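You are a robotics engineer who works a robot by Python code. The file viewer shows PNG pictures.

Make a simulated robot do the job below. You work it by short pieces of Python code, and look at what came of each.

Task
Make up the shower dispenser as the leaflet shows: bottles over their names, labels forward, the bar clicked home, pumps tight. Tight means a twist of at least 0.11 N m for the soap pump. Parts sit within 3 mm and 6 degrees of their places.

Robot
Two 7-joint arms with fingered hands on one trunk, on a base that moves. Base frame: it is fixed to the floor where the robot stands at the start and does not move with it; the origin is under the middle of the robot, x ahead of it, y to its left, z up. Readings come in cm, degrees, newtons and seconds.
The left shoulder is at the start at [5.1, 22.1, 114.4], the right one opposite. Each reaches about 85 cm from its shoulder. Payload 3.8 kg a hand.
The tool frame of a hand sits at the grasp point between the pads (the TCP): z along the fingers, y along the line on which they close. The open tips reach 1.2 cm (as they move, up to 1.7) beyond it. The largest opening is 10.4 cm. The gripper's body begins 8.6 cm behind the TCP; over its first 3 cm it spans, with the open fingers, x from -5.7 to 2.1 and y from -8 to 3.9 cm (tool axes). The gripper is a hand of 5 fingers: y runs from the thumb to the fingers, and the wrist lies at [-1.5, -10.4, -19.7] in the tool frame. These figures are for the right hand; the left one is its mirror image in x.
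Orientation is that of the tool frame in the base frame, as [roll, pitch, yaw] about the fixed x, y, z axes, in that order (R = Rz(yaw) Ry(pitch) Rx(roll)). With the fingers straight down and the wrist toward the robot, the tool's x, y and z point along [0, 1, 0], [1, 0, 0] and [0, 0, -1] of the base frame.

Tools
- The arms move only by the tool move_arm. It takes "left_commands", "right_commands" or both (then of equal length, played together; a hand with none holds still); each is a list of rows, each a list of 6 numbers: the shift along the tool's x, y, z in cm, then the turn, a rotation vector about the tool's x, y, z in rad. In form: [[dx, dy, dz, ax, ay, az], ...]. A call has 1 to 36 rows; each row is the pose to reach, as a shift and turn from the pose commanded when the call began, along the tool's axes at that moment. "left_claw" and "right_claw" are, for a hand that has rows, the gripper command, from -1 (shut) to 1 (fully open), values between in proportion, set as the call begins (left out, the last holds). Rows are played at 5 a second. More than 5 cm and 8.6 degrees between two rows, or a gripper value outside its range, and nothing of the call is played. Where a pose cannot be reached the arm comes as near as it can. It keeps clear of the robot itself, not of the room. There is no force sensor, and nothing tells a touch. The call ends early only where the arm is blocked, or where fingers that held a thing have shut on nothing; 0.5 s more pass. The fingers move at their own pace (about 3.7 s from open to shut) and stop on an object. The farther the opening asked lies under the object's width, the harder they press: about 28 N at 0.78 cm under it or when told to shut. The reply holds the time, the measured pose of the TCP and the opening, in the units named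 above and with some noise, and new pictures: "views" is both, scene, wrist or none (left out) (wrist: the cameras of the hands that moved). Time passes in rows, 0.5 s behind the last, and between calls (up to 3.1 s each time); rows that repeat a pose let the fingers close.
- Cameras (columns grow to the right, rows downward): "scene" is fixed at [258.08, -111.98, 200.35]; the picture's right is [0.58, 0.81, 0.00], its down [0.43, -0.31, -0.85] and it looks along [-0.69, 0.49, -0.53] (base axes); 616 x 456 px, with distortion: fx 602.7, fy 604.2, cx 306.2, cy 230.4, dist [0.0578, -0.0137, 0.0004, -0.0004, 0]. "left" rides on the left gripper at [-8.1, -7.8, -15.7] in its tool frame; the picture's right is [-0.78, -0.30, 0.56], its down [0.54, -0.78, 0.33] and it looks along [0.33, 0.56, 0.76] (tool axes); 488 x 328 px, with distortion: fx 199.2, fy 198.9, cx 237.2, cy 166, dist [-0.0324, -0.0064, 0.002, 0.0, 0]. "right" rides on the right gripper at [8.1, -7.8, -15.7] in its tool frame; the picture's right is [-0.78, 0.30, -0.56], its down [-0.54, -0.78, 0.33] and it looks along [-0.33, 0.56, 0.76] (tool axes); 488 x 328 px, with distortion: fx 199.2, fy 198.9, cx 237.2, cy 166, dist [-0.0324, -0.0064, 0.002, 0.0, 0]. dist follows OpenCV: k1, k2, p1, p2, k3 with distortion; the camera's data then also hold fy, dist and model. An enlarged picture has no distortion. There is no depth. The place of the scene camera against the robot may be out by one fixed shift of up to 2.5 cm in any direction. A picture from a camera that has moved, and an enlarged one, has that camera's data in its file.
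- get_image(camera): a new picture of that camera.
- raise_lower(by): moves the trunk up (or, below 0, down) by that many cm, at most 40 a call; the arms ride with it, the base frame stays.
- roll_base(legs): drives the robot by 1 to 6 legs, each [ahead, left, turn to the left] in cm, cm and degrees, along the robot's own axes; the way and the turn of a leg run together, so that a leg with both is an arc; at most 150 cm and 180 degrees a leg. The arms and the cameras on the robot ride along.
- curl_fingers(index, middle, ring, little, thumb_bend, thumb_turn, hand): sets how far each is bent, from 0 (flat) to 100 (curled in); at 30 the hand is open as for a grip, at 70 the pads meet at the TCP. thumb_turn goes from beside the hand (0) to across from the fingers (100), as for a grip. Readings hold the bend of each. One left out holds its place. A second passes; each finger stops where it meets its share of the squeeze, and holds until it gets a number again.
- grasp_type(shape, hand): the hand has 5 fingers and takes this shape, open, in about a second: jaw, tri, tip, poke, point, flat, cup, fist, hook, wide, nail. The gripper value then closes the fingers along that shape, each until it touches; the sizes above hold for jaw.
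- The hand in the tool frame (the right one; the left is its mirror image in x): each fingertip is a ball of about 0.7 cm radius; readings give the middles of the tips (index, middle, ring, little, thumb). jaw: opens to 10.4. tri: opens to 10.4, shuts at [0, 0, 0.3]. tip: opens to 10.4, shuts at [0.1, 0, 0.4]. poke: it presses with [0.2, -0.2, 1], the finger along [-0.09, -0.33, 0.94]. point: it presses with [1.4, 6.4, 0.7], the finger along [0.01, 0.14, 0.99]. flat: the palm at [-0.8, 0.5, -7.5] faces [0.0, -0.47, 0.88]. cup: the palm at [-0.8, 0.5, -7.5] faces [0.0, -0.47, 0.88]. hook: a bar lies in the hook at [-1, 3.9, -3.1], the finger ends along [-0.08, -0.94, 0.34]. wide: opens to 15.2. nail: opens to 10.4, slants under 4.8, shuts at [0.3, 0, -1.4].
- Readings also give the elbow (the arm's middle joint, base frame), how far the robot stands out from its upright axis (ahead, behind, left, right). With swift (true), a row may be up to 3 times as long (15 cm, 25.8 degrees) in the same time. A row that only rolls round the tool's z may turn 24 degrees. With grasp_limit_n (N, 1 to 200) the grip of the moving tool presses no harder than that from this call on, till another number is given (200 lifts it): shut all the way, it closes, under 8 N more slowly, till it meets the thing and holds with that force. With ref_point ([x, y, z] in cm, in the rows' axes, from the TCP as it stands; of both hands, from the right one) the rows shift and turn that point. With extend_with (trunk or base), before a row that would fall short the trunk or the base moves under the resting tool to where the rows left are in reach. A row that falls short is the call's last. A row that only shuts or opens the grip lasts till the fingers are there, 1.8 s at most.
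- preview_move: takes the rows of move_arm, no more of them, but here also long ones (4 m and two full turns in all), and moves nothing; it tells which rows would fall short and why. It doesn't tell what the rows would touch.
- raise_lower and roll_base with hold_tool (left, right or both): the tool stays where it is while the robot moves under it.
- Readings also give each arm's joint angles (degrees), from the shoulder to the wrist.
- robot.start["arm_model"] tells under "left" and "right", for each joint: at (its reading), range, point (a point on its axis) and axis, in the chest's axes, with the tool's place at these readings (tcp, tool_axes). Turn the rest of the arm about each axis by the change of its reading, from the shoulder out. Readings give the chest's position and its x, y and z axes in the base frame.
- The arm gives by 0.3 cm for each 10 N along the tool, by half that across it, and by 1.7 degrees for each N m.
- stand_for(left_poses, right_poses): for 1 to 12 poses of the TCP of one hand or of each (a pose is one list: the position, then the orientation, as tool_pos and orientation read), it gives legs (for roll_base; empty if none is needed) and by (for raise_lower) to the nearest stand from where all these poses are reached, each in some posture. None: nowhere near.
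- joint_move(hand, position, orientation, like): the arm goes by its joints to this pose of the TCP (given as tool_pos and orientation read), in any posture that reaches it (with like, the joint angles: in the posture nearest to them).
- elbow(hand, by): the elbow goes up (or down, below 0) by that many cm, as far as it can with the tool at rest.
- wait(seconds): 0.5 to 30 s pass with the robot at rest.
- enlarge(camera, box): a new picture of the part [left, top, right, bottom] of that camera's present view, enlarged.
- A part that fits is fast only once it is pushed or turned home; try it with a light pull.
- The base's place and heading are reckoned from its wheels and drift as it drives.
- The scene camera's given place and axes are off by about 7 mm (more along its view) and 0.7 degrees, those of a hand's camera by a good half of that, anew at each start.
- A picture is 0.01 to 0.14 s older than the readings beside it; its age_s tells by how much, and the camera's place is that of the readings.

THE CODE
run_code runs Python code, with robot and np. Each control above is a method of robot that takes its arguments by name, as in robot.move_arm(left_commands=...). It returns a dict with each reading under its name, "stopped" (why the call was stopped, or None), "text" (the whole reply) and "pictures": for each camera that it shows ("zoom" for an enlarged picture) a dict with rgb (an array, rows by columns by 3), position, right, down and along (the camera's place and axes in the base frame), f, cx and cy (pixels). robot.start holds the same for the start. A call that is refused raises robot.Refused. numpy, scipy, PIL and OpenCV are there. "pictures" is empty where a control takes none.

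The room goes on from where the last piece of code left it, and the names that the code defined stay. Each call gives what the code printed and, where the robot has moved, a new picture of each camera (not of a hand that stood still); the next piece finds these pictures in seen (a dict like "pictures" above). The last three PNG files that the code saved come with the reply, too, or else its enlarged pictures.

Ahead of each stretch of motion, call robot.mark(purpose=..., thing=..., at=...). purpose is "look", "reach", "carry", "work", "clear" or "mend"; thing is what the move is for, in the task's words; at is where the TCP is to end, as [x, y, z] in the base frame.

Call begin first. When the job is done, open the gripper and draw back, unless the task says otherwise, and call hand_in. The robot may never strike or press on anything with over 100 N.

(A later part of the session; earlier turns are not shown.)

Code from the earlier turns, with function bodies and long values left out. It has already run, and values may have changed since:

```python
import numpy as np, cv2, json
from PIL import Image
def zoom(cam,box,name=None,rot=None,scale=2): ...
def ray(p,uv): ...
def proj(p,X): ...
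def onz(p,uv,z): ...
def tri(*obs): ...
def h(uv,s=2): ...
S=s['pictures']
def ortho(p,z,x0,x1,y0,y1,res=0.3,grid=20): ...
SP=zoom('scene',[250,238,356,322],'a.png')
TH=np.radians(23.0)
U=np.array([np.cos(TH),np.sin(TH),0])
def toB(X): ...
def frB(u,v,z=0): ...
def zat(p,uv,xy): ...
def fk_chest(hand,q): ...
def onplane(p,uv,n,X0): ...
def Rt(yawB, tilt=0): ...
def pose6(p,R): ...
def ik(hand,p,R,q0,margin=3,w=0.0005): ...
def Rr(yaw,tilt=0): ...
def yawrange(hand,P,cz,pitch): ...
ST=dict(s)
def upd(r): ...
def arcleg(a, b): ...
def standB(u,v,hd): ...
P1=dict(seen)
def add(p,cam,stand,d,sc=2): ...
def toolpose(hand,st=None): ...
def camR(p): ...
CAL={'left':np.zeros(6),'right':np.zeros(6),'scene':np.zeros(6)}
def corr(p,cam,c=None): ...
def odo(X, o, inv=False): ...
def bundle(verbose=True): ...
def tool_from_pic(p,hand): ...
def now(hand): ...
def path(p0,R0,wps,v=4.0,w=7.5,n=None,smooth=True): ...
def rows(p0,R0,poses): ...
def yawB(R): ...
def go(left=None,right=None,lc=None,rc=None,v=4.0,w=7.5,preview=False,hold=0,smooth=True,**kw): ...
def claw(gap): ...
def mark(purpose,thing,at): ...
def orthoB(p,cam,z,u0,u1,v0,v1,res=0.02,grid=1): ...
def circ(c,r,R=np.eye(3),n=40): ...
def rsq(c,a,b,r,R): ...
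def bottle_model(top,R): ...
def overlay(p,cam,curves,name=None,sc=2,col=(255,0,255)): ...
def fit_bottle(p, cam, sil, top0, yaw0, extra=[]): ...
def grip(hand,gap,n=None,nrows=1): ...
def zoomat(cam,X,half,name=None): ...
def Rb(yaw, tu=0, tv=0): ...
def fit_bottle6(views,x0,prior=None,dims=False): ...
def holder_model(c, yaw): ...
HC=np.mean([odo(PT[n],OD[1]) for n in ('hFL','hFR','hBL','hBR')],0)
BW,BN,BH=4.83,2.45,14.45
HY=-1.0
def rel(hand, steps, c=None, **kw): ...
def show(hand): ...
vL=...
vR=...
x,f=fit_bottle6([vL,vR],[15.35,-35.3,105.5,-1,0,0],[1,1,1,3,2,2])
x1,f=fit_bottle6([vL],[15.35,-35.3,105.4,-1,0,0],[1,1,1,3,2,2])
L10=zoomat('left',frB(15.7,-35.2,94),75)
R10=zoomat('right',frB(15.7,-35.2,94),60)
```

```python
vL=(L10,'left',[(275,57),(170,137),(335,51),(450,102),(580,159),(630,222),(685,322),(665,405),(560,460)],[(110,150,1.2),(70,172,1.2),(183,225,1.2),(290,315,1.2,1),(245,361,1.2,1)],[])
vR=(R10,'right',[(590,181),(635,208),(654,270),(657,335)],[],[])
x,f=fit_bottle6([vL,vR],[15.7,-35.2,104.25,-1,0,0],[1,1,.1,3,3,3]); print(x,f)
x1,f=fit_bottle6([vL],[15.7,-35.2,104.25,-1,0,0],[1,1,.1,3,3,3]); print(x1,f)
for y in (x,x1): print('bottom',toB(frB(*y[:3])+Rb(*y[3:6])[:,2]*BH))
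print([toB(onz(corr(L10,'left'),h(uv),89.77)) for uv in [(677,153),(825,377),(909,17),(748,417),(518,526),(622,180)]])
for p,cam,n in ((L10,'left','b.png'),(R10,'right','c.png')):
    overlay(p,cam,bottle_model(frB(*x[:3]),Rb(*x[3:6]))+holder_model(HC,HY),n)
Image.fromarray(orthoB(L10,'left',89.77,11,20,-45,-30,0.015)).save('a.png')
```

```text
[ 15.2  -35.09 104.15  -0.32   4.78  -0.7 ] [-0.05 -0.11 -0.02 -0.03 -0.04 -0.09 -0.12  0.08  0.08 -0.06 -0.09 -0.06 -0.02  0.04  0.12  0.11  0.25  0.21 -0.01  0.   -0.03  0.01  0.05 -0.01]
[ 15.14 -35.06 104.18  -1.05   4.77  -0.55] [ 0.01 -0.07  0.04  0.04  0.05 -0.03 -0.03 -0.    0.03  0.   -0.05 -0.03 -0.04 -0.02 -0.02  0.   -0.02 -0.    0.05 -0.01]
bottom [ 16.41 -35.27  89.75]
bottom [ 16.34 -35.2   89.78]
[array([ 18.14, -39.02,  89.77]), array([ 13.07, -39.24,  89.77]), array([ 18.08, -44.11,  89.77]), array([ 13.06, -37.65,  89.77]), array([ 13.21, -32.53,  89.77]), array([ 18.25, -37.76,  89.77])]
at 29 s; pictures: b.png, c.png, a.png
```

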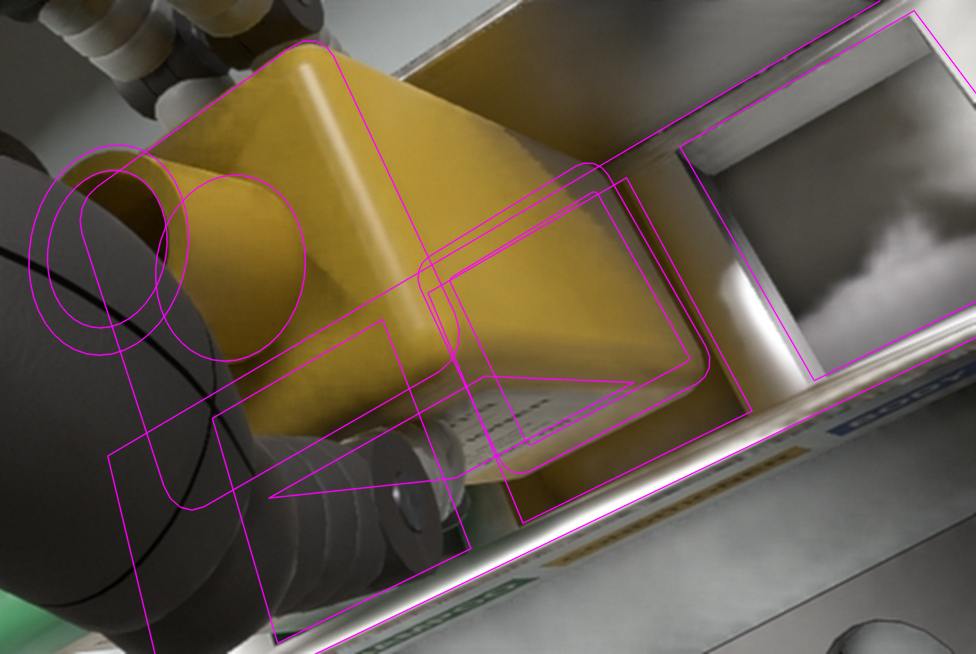

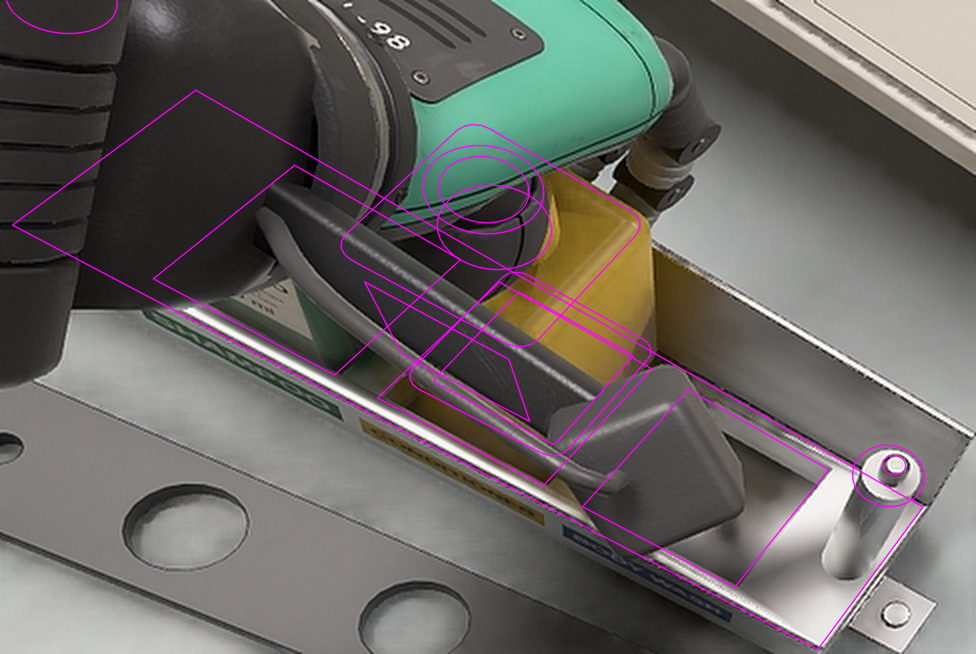

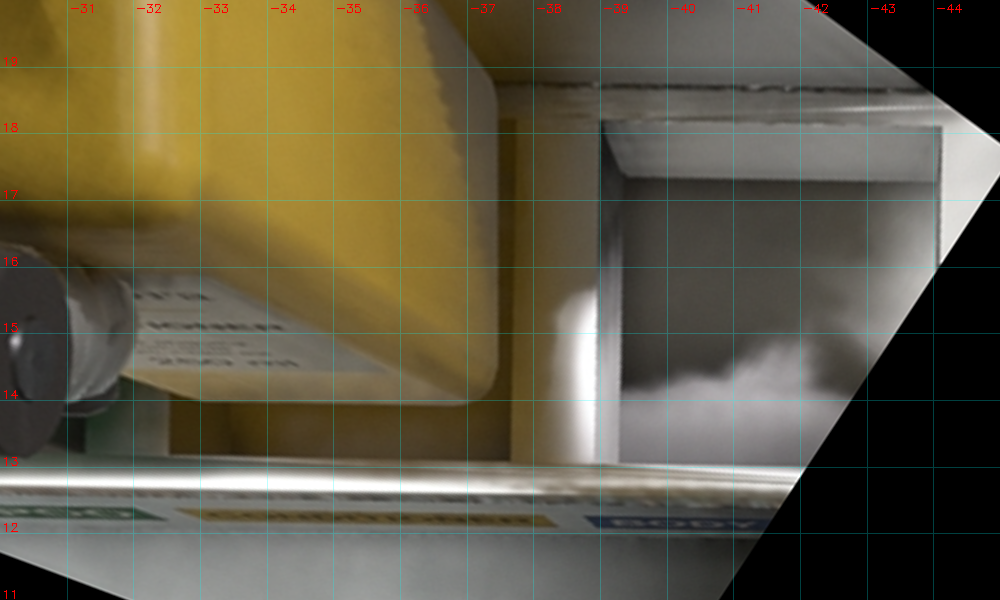

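```python
mark('mend','conditioner bottle',frB(16.0,-35.15,99.6))
r=rel('left',[(0,0,0.6,0,-0.5,0),(0,-0.05,0.8,0,-2.5,0),(0,-0.05,0.8,0,-4.2,0)])
L10=zoomat('left',frB(15.7,-35.2,94),75,'b.png')
Image.fromarray(orthoB(L10,'left',89.77,11,20,-45,-30,0.015)).save('a.png')
```

```text
left B [ 16.09 -35.    99.49] yaw -0.9 zax [-5.15  0.53] | read [ 16.   -35.27  99.56] -0.9 [-5.29  0.48] gap 4.46 q [65.6, 9.0, -71.7, 88.7, 32.8, -91.3, 68.2] elb [ -4.3   -3.55 114.8 ]
at 30 s; pictures: scene, left, b.png, a.png
```

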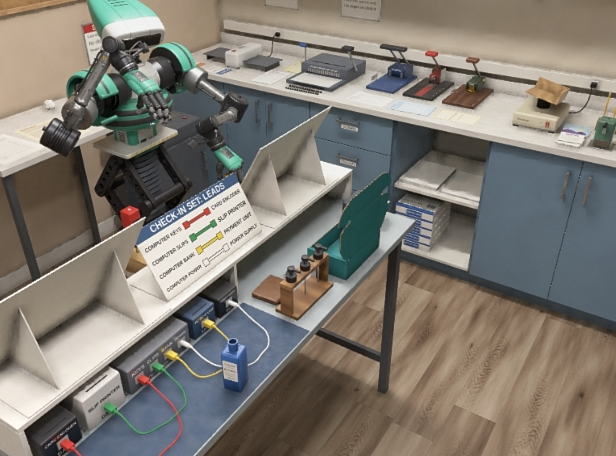

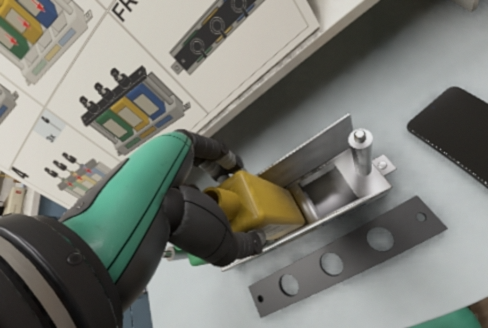

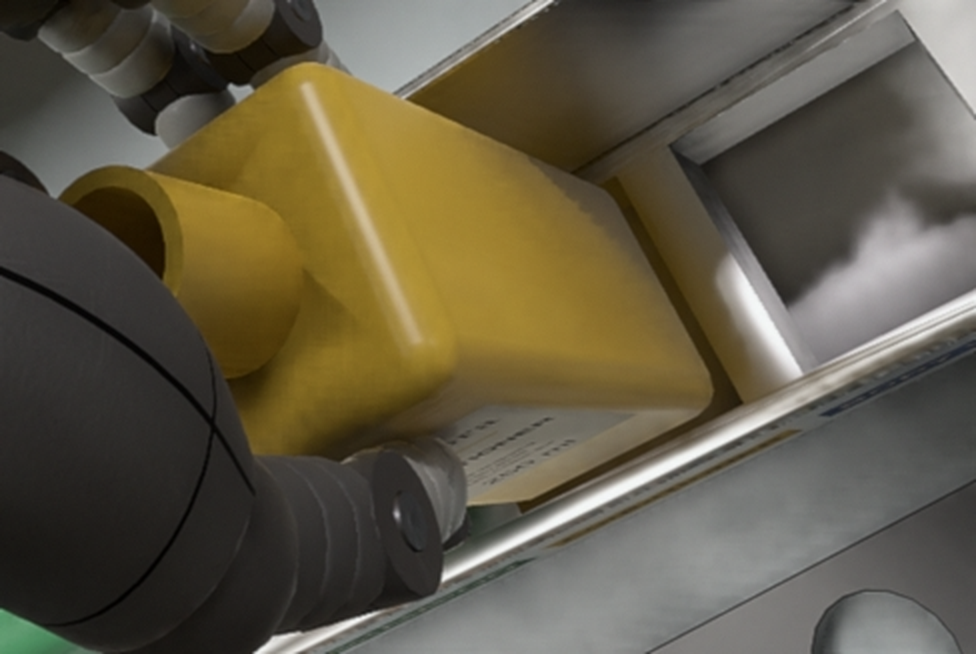

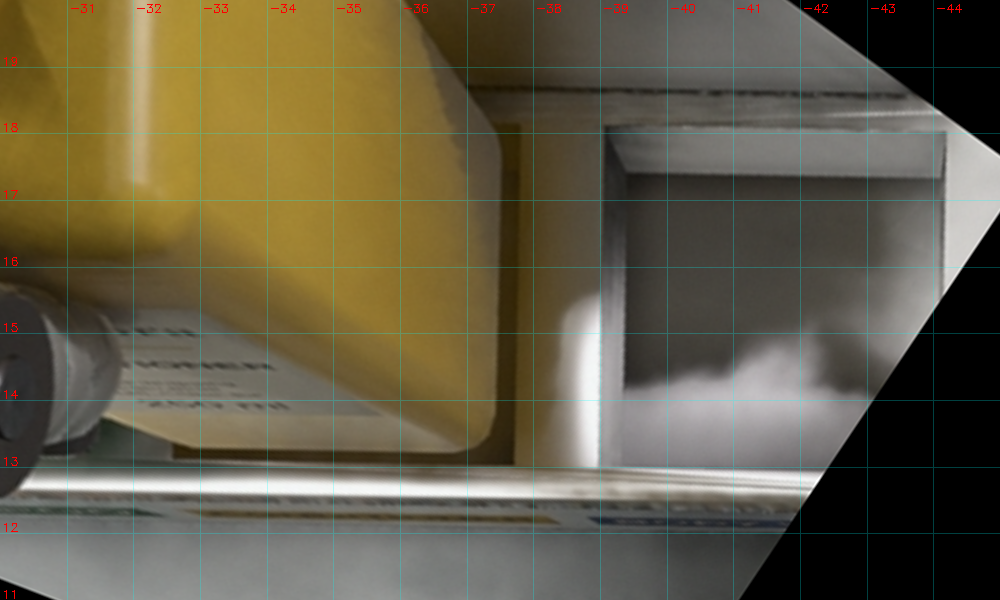

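```python
mark('mend','conditioner bottle',frB(16.1,-35.05,98.5))
r=rel('left',[(0.07,0,-0.25),(0.07,0,-0.6),(0.07,0,-1.0)])
L10=zoomat('left',frB(15.7,-35.2,94),75,'b.png')
Image.fromarray(orthoB(L10,'left',89.77,11,20,-45,-30,0.015)).save('a.png')
```

```text
left B [ 16.21 -35.03  98.43] yaw -0.8 zax [-5.27  0.5 ] | read [ 16.1  -35.13  98.59] -0.9 [-5.29  0.48] gap 4.4 q [64.8, 8.9, -72.2, 88.1, 32.1, -90.2, 68.4] elb [ -4.79  -3.73 114.31]
at 31 s; pictures: scene, left, b.png, a.png
```

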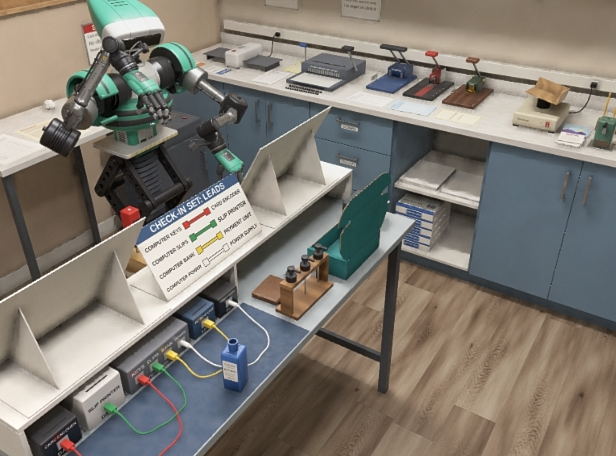

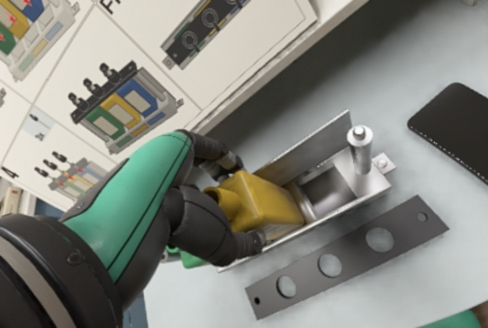

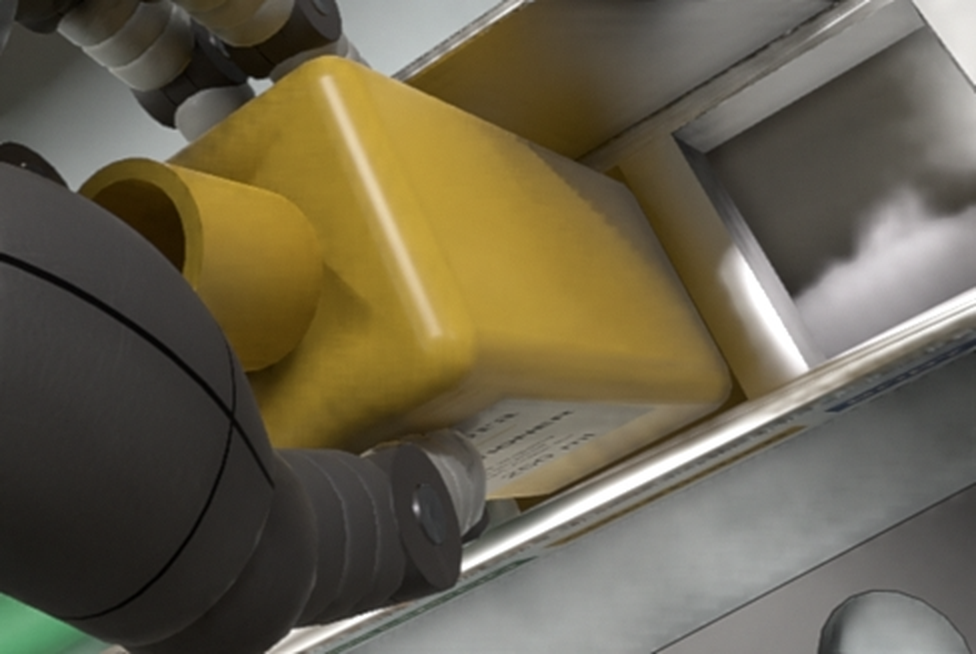

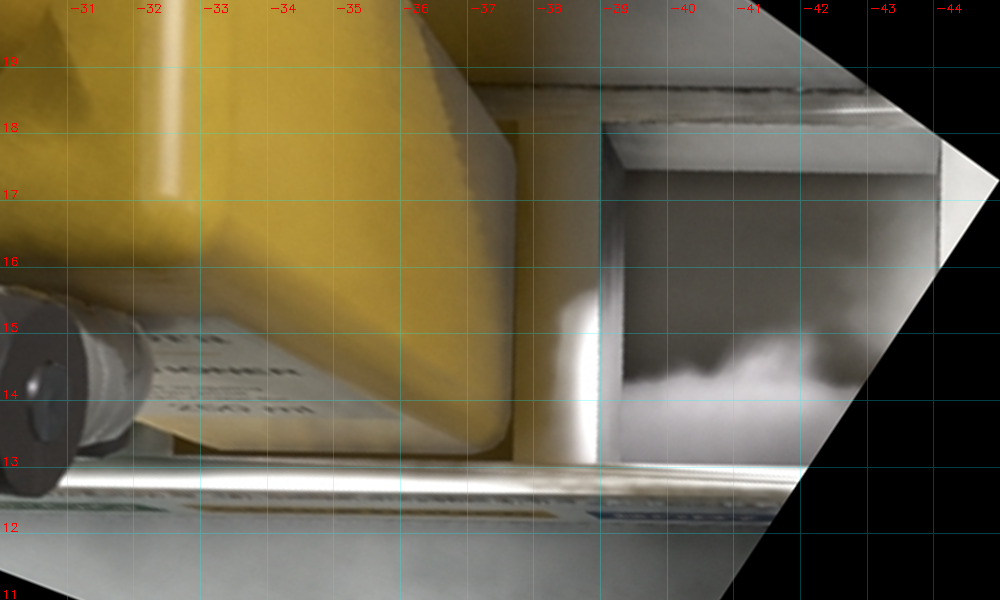

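```python
mark('clear','conditioner bottle',frB(16.1,-35.05,98.5))
r=grip('left',5.6)
L10=zoomat('left',frB(15.7,-35.2,94),75)
R10=zoomat('right',frB(15.7,-35.2,94),60)
for p,cam,n in ((L10,'left','b.png'),(R10,'right','c.png')):
    overlay(p,cam,bottle_model(frB(15.74,-35.25,102.0),Rt(-1))[:4],n)
RF=zoom('right',[200,0,488,195],'a.png')
```

```text
left B [ 16.22 -35.05  98.43] yaw -0.8 zax [-5.21  0.48] | read [ 16.12 -35.15  98.59] -1.0 [-5.19  0.49] gap 5.61 q [64.8, 8.9, -72.2, 88.0, 32.0, -90.1, 68.4] elb [ -4.79  -3.73 114.31]
[[-0.79, 3.34, 0.44], [0.87, 3.53, 0.48], [2.42, -0.76, -5.92], [3.66, -0.77, -6.44], [0.0, -3.73, 0.34]] [49.0, 49.0, 98.0, 98.0, 48.0, 100.0] 32.5
left joints allow a turn about the tool's z of [120.0, -70.0]
at 33 s; pictures: scene, left, b.png, c.png, a.png
```

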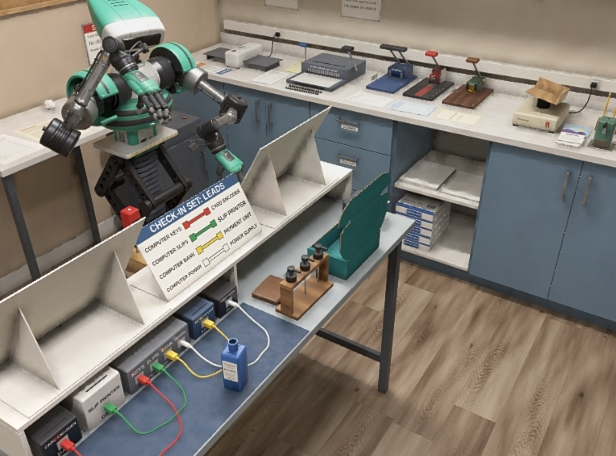

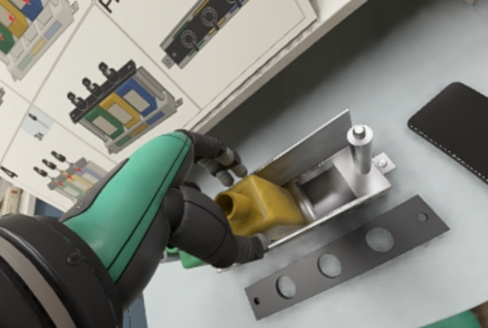

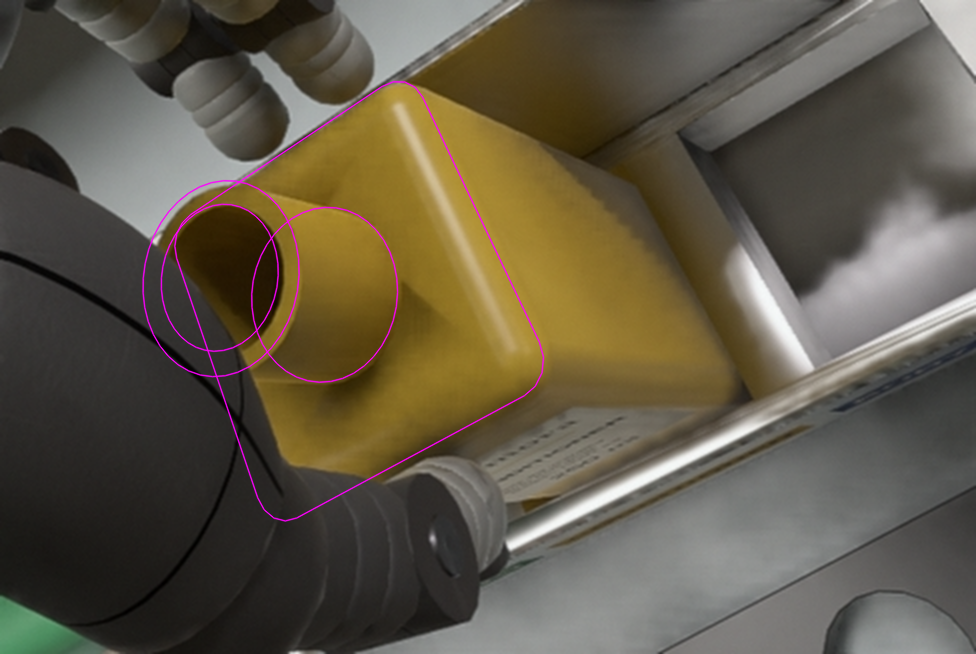

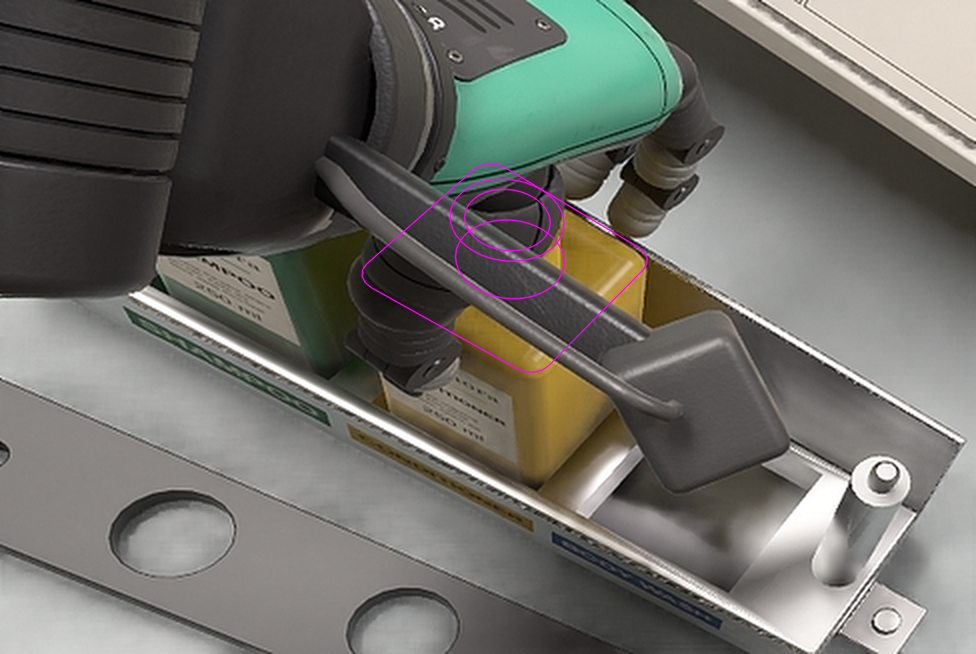

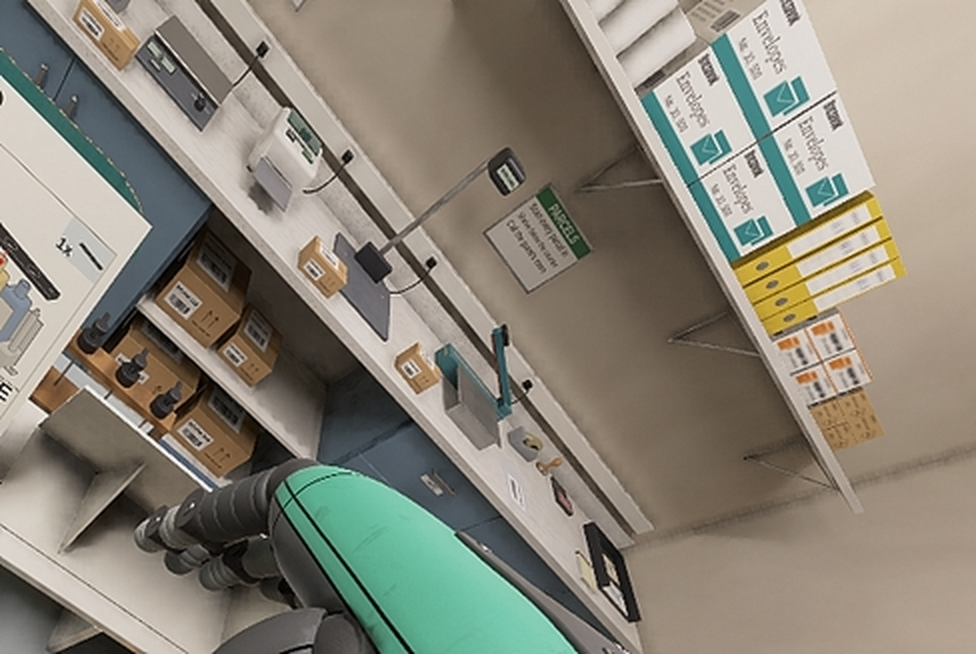

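```python
q=corr(RF,'right')
for z in (86,90,95): print(z,[toB(onz(q,h(uv),z)) for uv in [(215,203),(520,535),(60,5)]])
for a_,b_ in zip([(104,322),(143,356),(181,390)],[(780,78),(637,200),(485,321)]):
    X,e=tri((q,h(a_)),(SP,h(b_))); print(toB(X),e,toB(onz(q,h(a_),101.3)))
sc=robot.get_image(camera='scene')['pictures']['scene']
Image.fromarray(np.hstack([orthoB(sc,'scene',0,-140,200,-160,160,0.6,20),orthoB(sc,'scene',90,-140,200,-160,160,0.6,20)])).save('a.png')
Image.fromarray(np.hstack([orthoB(S['left'],'left',0,-100,260,-150,160,0.6,20),orthoB(P1['left'],'left',90,-100,260,-150,160,0.6,20)])).save('b.png')
a=zoom('scene',[0,0,380,290],'c.png')
print(ST['stands out'])
```

```text
86 [array([159.58, -64.49,  86.  ]), array([ 156.77, -216.55,   86.  ]), array([172.2 ,  -8.69,  86.  ])]
90 [array([148.97, -63.46,  90.  ]), array([ 146.34, -205.5 ,   90.  ]), array([160.76, -11.33,  90.  ])]
95 [array([135.7 , -62.16,  95.  ]), array([ 133.3 , -191.68,   95.  ]), array([146.45, -14.63,  95.  ])]
[ 64.87 -53.35 102.18] [0.73, 0.73] [ 65.24 -53.91 101.3 ]
[ 64.66 -60.32 102.26] [0.61, 0.61] [ 65.32 -60.92 101.3 ]
[ 64.33 -67.39 102.47] [0.68, 0.68] [ 65.25 -68.25 101.3 ]
[56.6, 37.3, 33.0, 55.1]
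at 33 s; pictures: a.png, b.png, c.png
```

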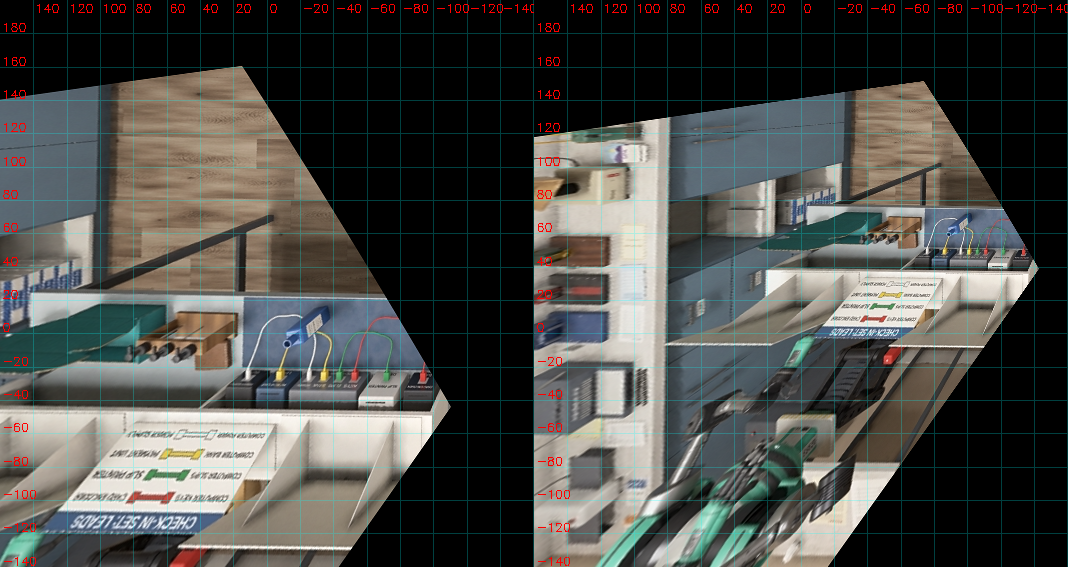

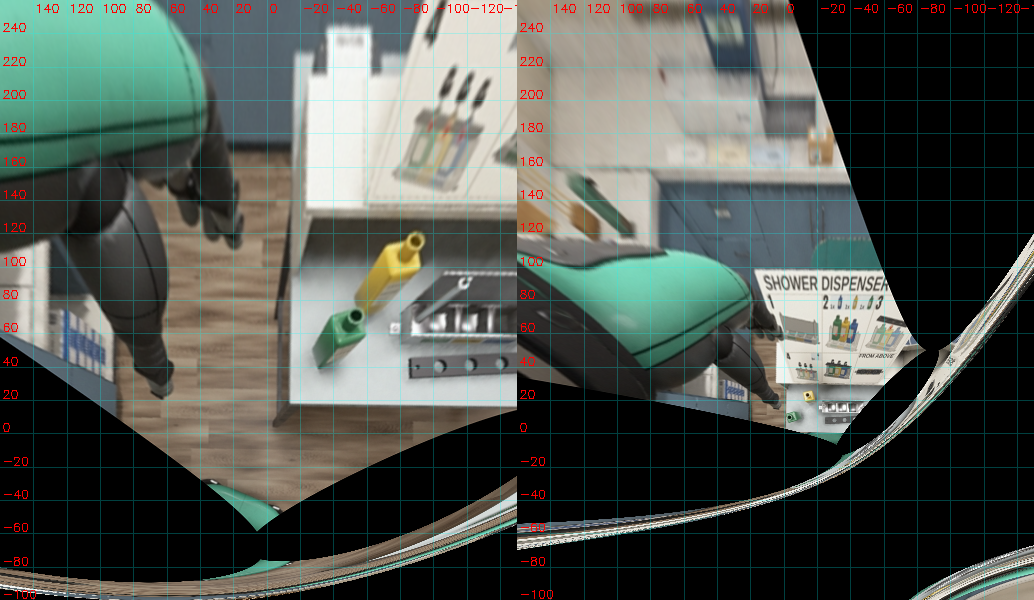

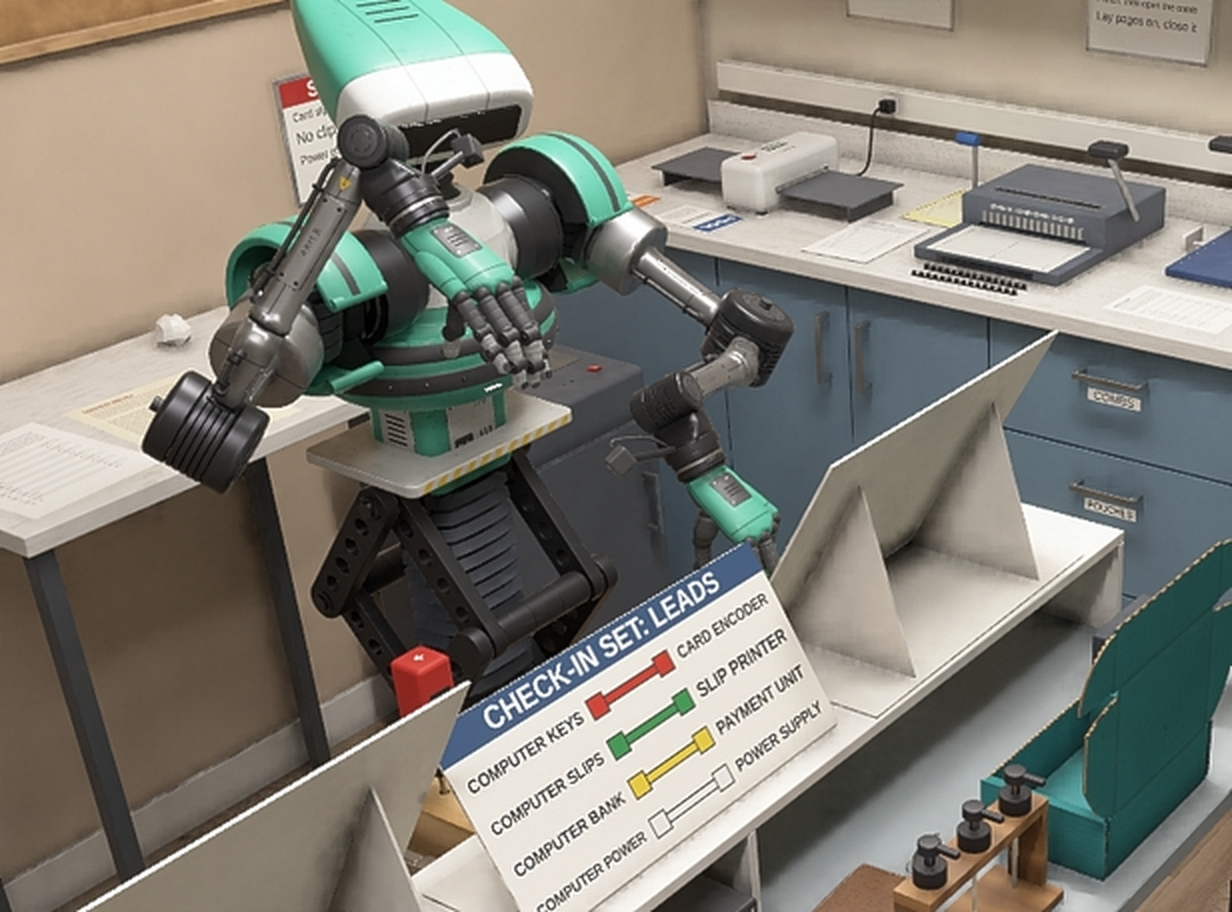

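```python
for uv in [(385,174),(345,205),(389,190)]: print('lid',toB(onplane(sc,uv,U,frB(70.5,0))))
def frR(x,y,z):
    bx,by,hd=ST['robot x, y, heading']; t=np.radians(hd)
    return np.array([bx+x*np.cos(t)-y*np.sin(t),by+x*np.sin(t)+y*np.cos(t),z])
def RtR(yaw): return Rt(yaw+ST['robot x, y, heading'][2]-np.degrees(TH))
wl=[(frB(16,-35.1,106),Rb(-1,-3,0)),(frR(50,14,124),RtR(-25))]
wr=[(frR(43,-27,130),RtR(5)),(frR(50,-14,124),RtR(25))]
r=go(left=wl,right=wr,preview=True)
```

```text
lid [ 70.5  -19.53 113.25]
lid [ 70.5  -46.77 114.85]
lid [ 70.5  -15.14 105.45]
10 every row is in reach
left fingertips at the last pose, as now bent (base frame): [[81.5, -6.0, 123.8], [81.7, -4.2, 123.8], [77.5, -2.5, 130.3], [77.5, -1.3, 130.8], [74.5, -4.8, 124.0]]
right fingertips at the last pose, as now bent (base frame): [[92.7, -26.0, 123.9], [94.0, -27.1, 123.8], [95.3, -28.2, 124.2], [96.2, -29.4, 126.1], [85.2, -35.0, 124.0]]
at 33 s; pictures: scene
```

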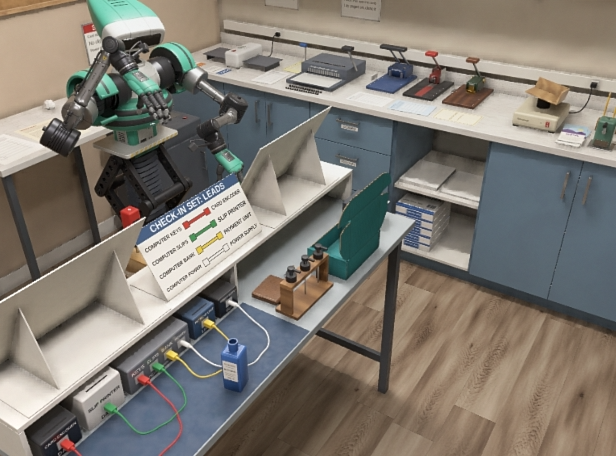

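```python
mark('clear','conditioner bottle',wl[-1][0])
r=go(left=wl,right=wr,lc=claw(7.2),rc=claw(5.5),views='both')
print(ST['stands out'],ST['robot x, y, heading'],toB(ST['robot x, y, heading']))
```

```text
left joints allow a turn about the tool's z of [110.0, -140.0]
right joints allow a turn about the tool's z of [140.0, -110.0]
left B [ 16.52 -13.49 124.09] yaw -25.2 zax [-0.01 -0.09] | read [ 16.54 -13.69 124.03] -25.2 [-0.04 -0.09] gap 7.06 q [77.2, 40.8, -42.0, 104.8, 68.1, -96.8, 25.4] elb [ -8.11  12.36 123.05]
right B [ 16.98 -41.5  124.03] yaw 24.7 zax [0.04 0.27] | read [ 16.94 -41.5  124.19] 24.7 [-0.03  0.31] gap 5.44 q [80.3, 42.9, -46.2, 103.7, 70.7, -93.8, 25.5] elb [ -8.73 -67.95 124.17]
[57.6, 37.3, 47.6, 48.4] [37.46, -36.93, 22.7] [-33.27 -27.08  22.7 ]
at 35 s; pictures: scene, right, left
```

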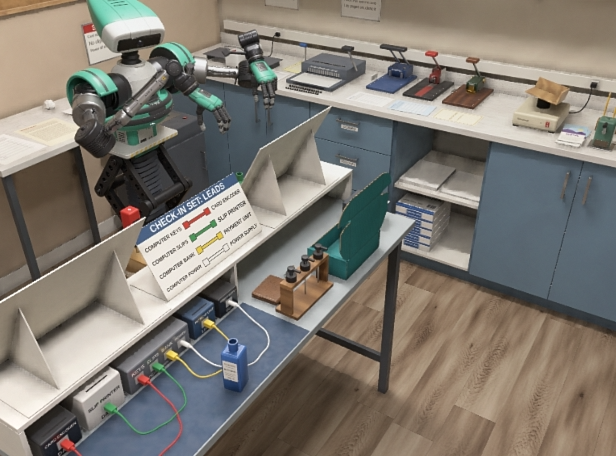

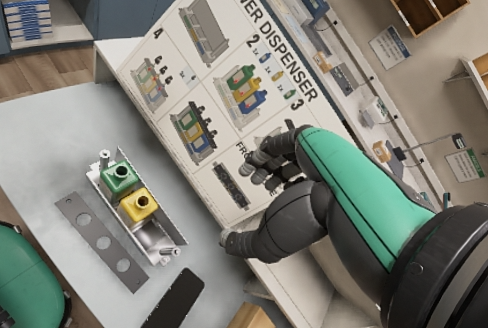

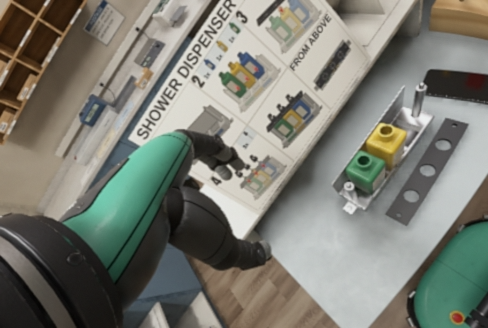

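```python
P2=dict(seen)
R14=zoom('right',[40,140,200,300],'a.png')
L14=zoom('left',[325,75,475,230],'b.png')
Image.fromarray(np.hstack([orthoB(P2['right'],'right',0,-100,260,-150,160,0.6,20),orthoB(P2['right'],'right',86,-100,260,-150,160,0.6,20),orthoB(P2['left'],'left',86,-100,260,-150,160,0.6,20)])).save('c.png')
```

```text
at 35 s; pictures: a.png, b.png, c.png
```

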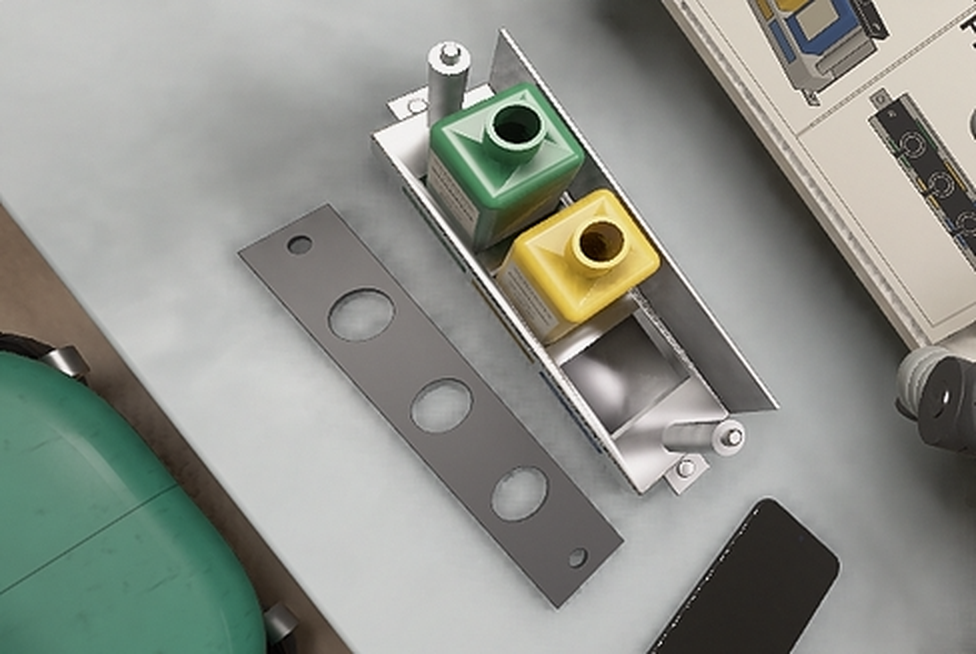

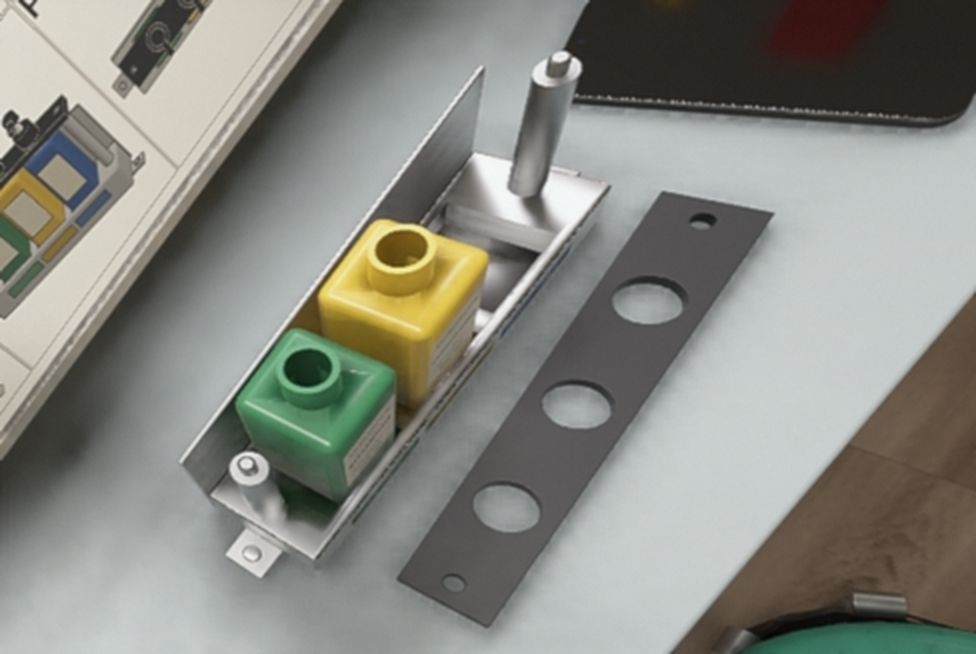

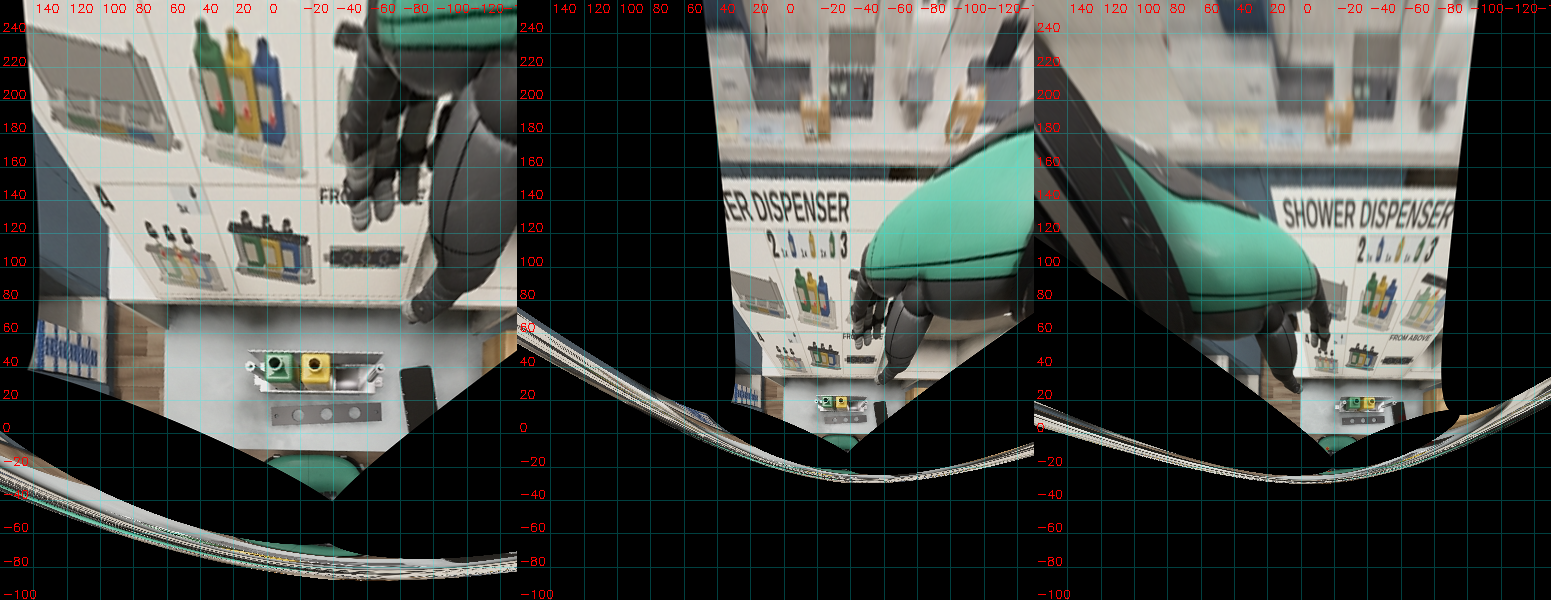

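```python
add(R14,'right',1,dict(pinL=(451,51),postL=(449,58),pinR=(733,437),postR=(728,438),hFL=(372,135),hFR=(641,493),backL=(502,30),backR=(777,408),bFL=(329,204),bNL=(236,252),bFR=(624,540),bNR=(558,609),h1=(299,244),h2=(362,314),h3=(442,405),h4=(520,493),h5=(578,557),gIn=(517,126),yIn=(602,242)))
add(L14,'left',1,dict(pinL=(247,464),postL=(249,469),pinR=(561,57),postR=(557,70),hFL=(315,559),hFR=(611,187),hBR=(473,152),backL=(181,461),backR=(483,68),bFL=(397,579),bNL=(488,627),bFR=(662,191),bNR=(775,213),h1=(454,583),h2=(507,506),h3=(578,404),h4=(650,300),h5=(703,221),gIn=(308,368),yIn=(402,249),rivL=(252,553)))
c,OD,PT=bundle(); CAL.update(c)
for n in ('pinL','pinR','postL','postR','hFL','hFR','hBL','hBR','yTop','h1','h2','h3','h4','h5','gIn','yIn'): print(n,toB(odo(PT[n],OD[1])))
def drive(stands):
    cur=tuple(ST['robot x, y, heading']); legs=[]
    for st in stands:
        b=standB(*st); dh=(b[2]-cur[2]+180)%360-180; b=(b[0],b[1],cur[2]+dh)
        legs.append(arcleg(cur,b)); cur=b
    print(np.array(legs))
    r=upd(robot.roll_base(legs=legs)); x=ST['robot x, y, heading']; print('at',toB(x)[:2],x[2]-23,ST['stands out'],ST['time_s']); return r
mark('reach','body wash bottle',frB(68,-100,97.6))
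r=drive([(-36,45,0),(108,44,0)])
```

```text
cal {'left': array([-0.26, -0.19,  0.21,  0.14, -0.12,  0.61]), 'right': array([-0.22,  0.16,  0.17,  0.07, -0.24, -0.22])} odo {0: array([0., 0., 0.]), 1: array([ 0.14,  0.13, -0.25])} rms 1.0113537762821236
sd [0.06 0.06 0.11 0.1  0.1  0.1  0.07 0.07 0.13 0.12 0.1  0.09]
pinL [ 16.04 -23.9  100.2 ]
pinR [ 15.64 -46.35 100.12]
postL [ 16.02 -23.9   99.27]
postR [ 15.67 -46.36  99.16]
hFL [ 12.97 -22.77  89.59]
hFR [ 12.51 -47.36  89.47]
hBL [ 19.12 -22.9   89.57]
hBR [ 18.77 -47.49  89.49]
yTop [ 21.3  -15.68 100.54]
h1 [  7.76 -25.75  87.03]
h2 [  7.94 -30.57  86.99]
h3 [  8.2  -36.96  87.01]
h4 [  8.46 -43.33  87.  ]
h5 [  8.71 -48.14  86.99]
gIn [ 16.01 -28.72 101.55]
yIn [ 15.85 -35.2  101.61]
[[ -2.92  72.08   0.3 ]
 [144.    -1.     0.  ]]
at [108.18  42.67] -1.5 [57.7, 34.9, 47.7, 48.4] 51.3
at 51 s; pictures: scene, right, left
```

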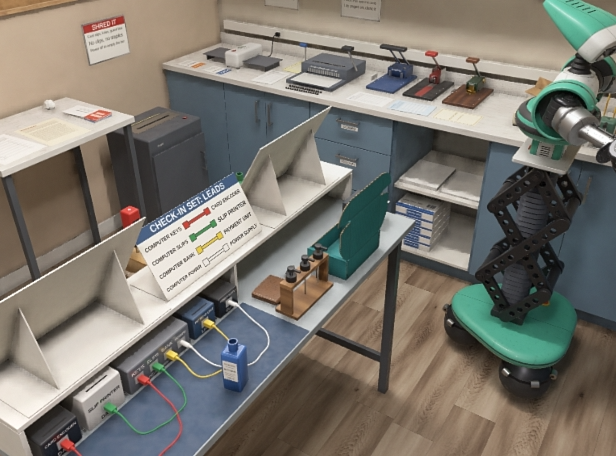

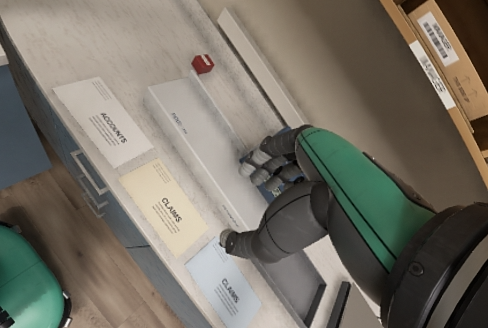

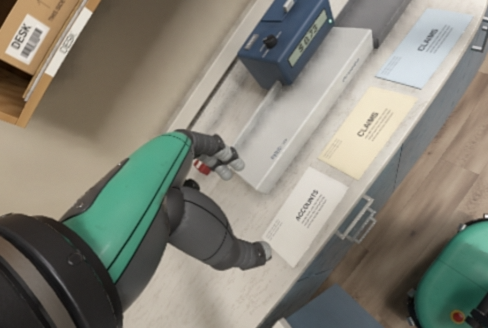

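```python
P3=dict(seen); qr=corr(P3['right'],'right'); ql=corr(P3['left'],'left')
for a_,b_ in [((53,89),(292,267)),((154,147),(310,166)),((114,168),(348,186)),((185,264),(375,76)),((203,63),(204,165)),((52,170),(335,285))]:
    X,e=tri((qr,a_),(ql,b_)); print(toB(X),e)
Image.fromarray(np.hstack([orthoB(P3['right'],'right',90,100,230,-60,120,0.3,10),orthoB(P3['left'],'left',90,100,230,-60,120,0.3,10)])).save('a.png')
Image.fromarray(np.hstack([orthoB(P3['scene'],'scene',0,40,180,-40,120,0.25,10),orthoB(P3['scene'],'scene',22,40,180,-40,120,0.25,10)])).save('b.png')
a=zoom('scene',[400,230,616,410],'c.png')
```

```text
[159.89  66.85  89.55] [0.13, 0.13]
[170.16  44.15  90.7 ] [0.12, 0.12]
[159.8   44.11  90.78] [0.13, 0.13]
[160.72  21.87 100.61] [4.49, 4.49]
[201.91  61.74  92.85] [0.19, 0.19]
[155.92  85.82  -9.78] [0.4, 0.4]
at 51 s; pictures: a.png, b.png, c.png
```

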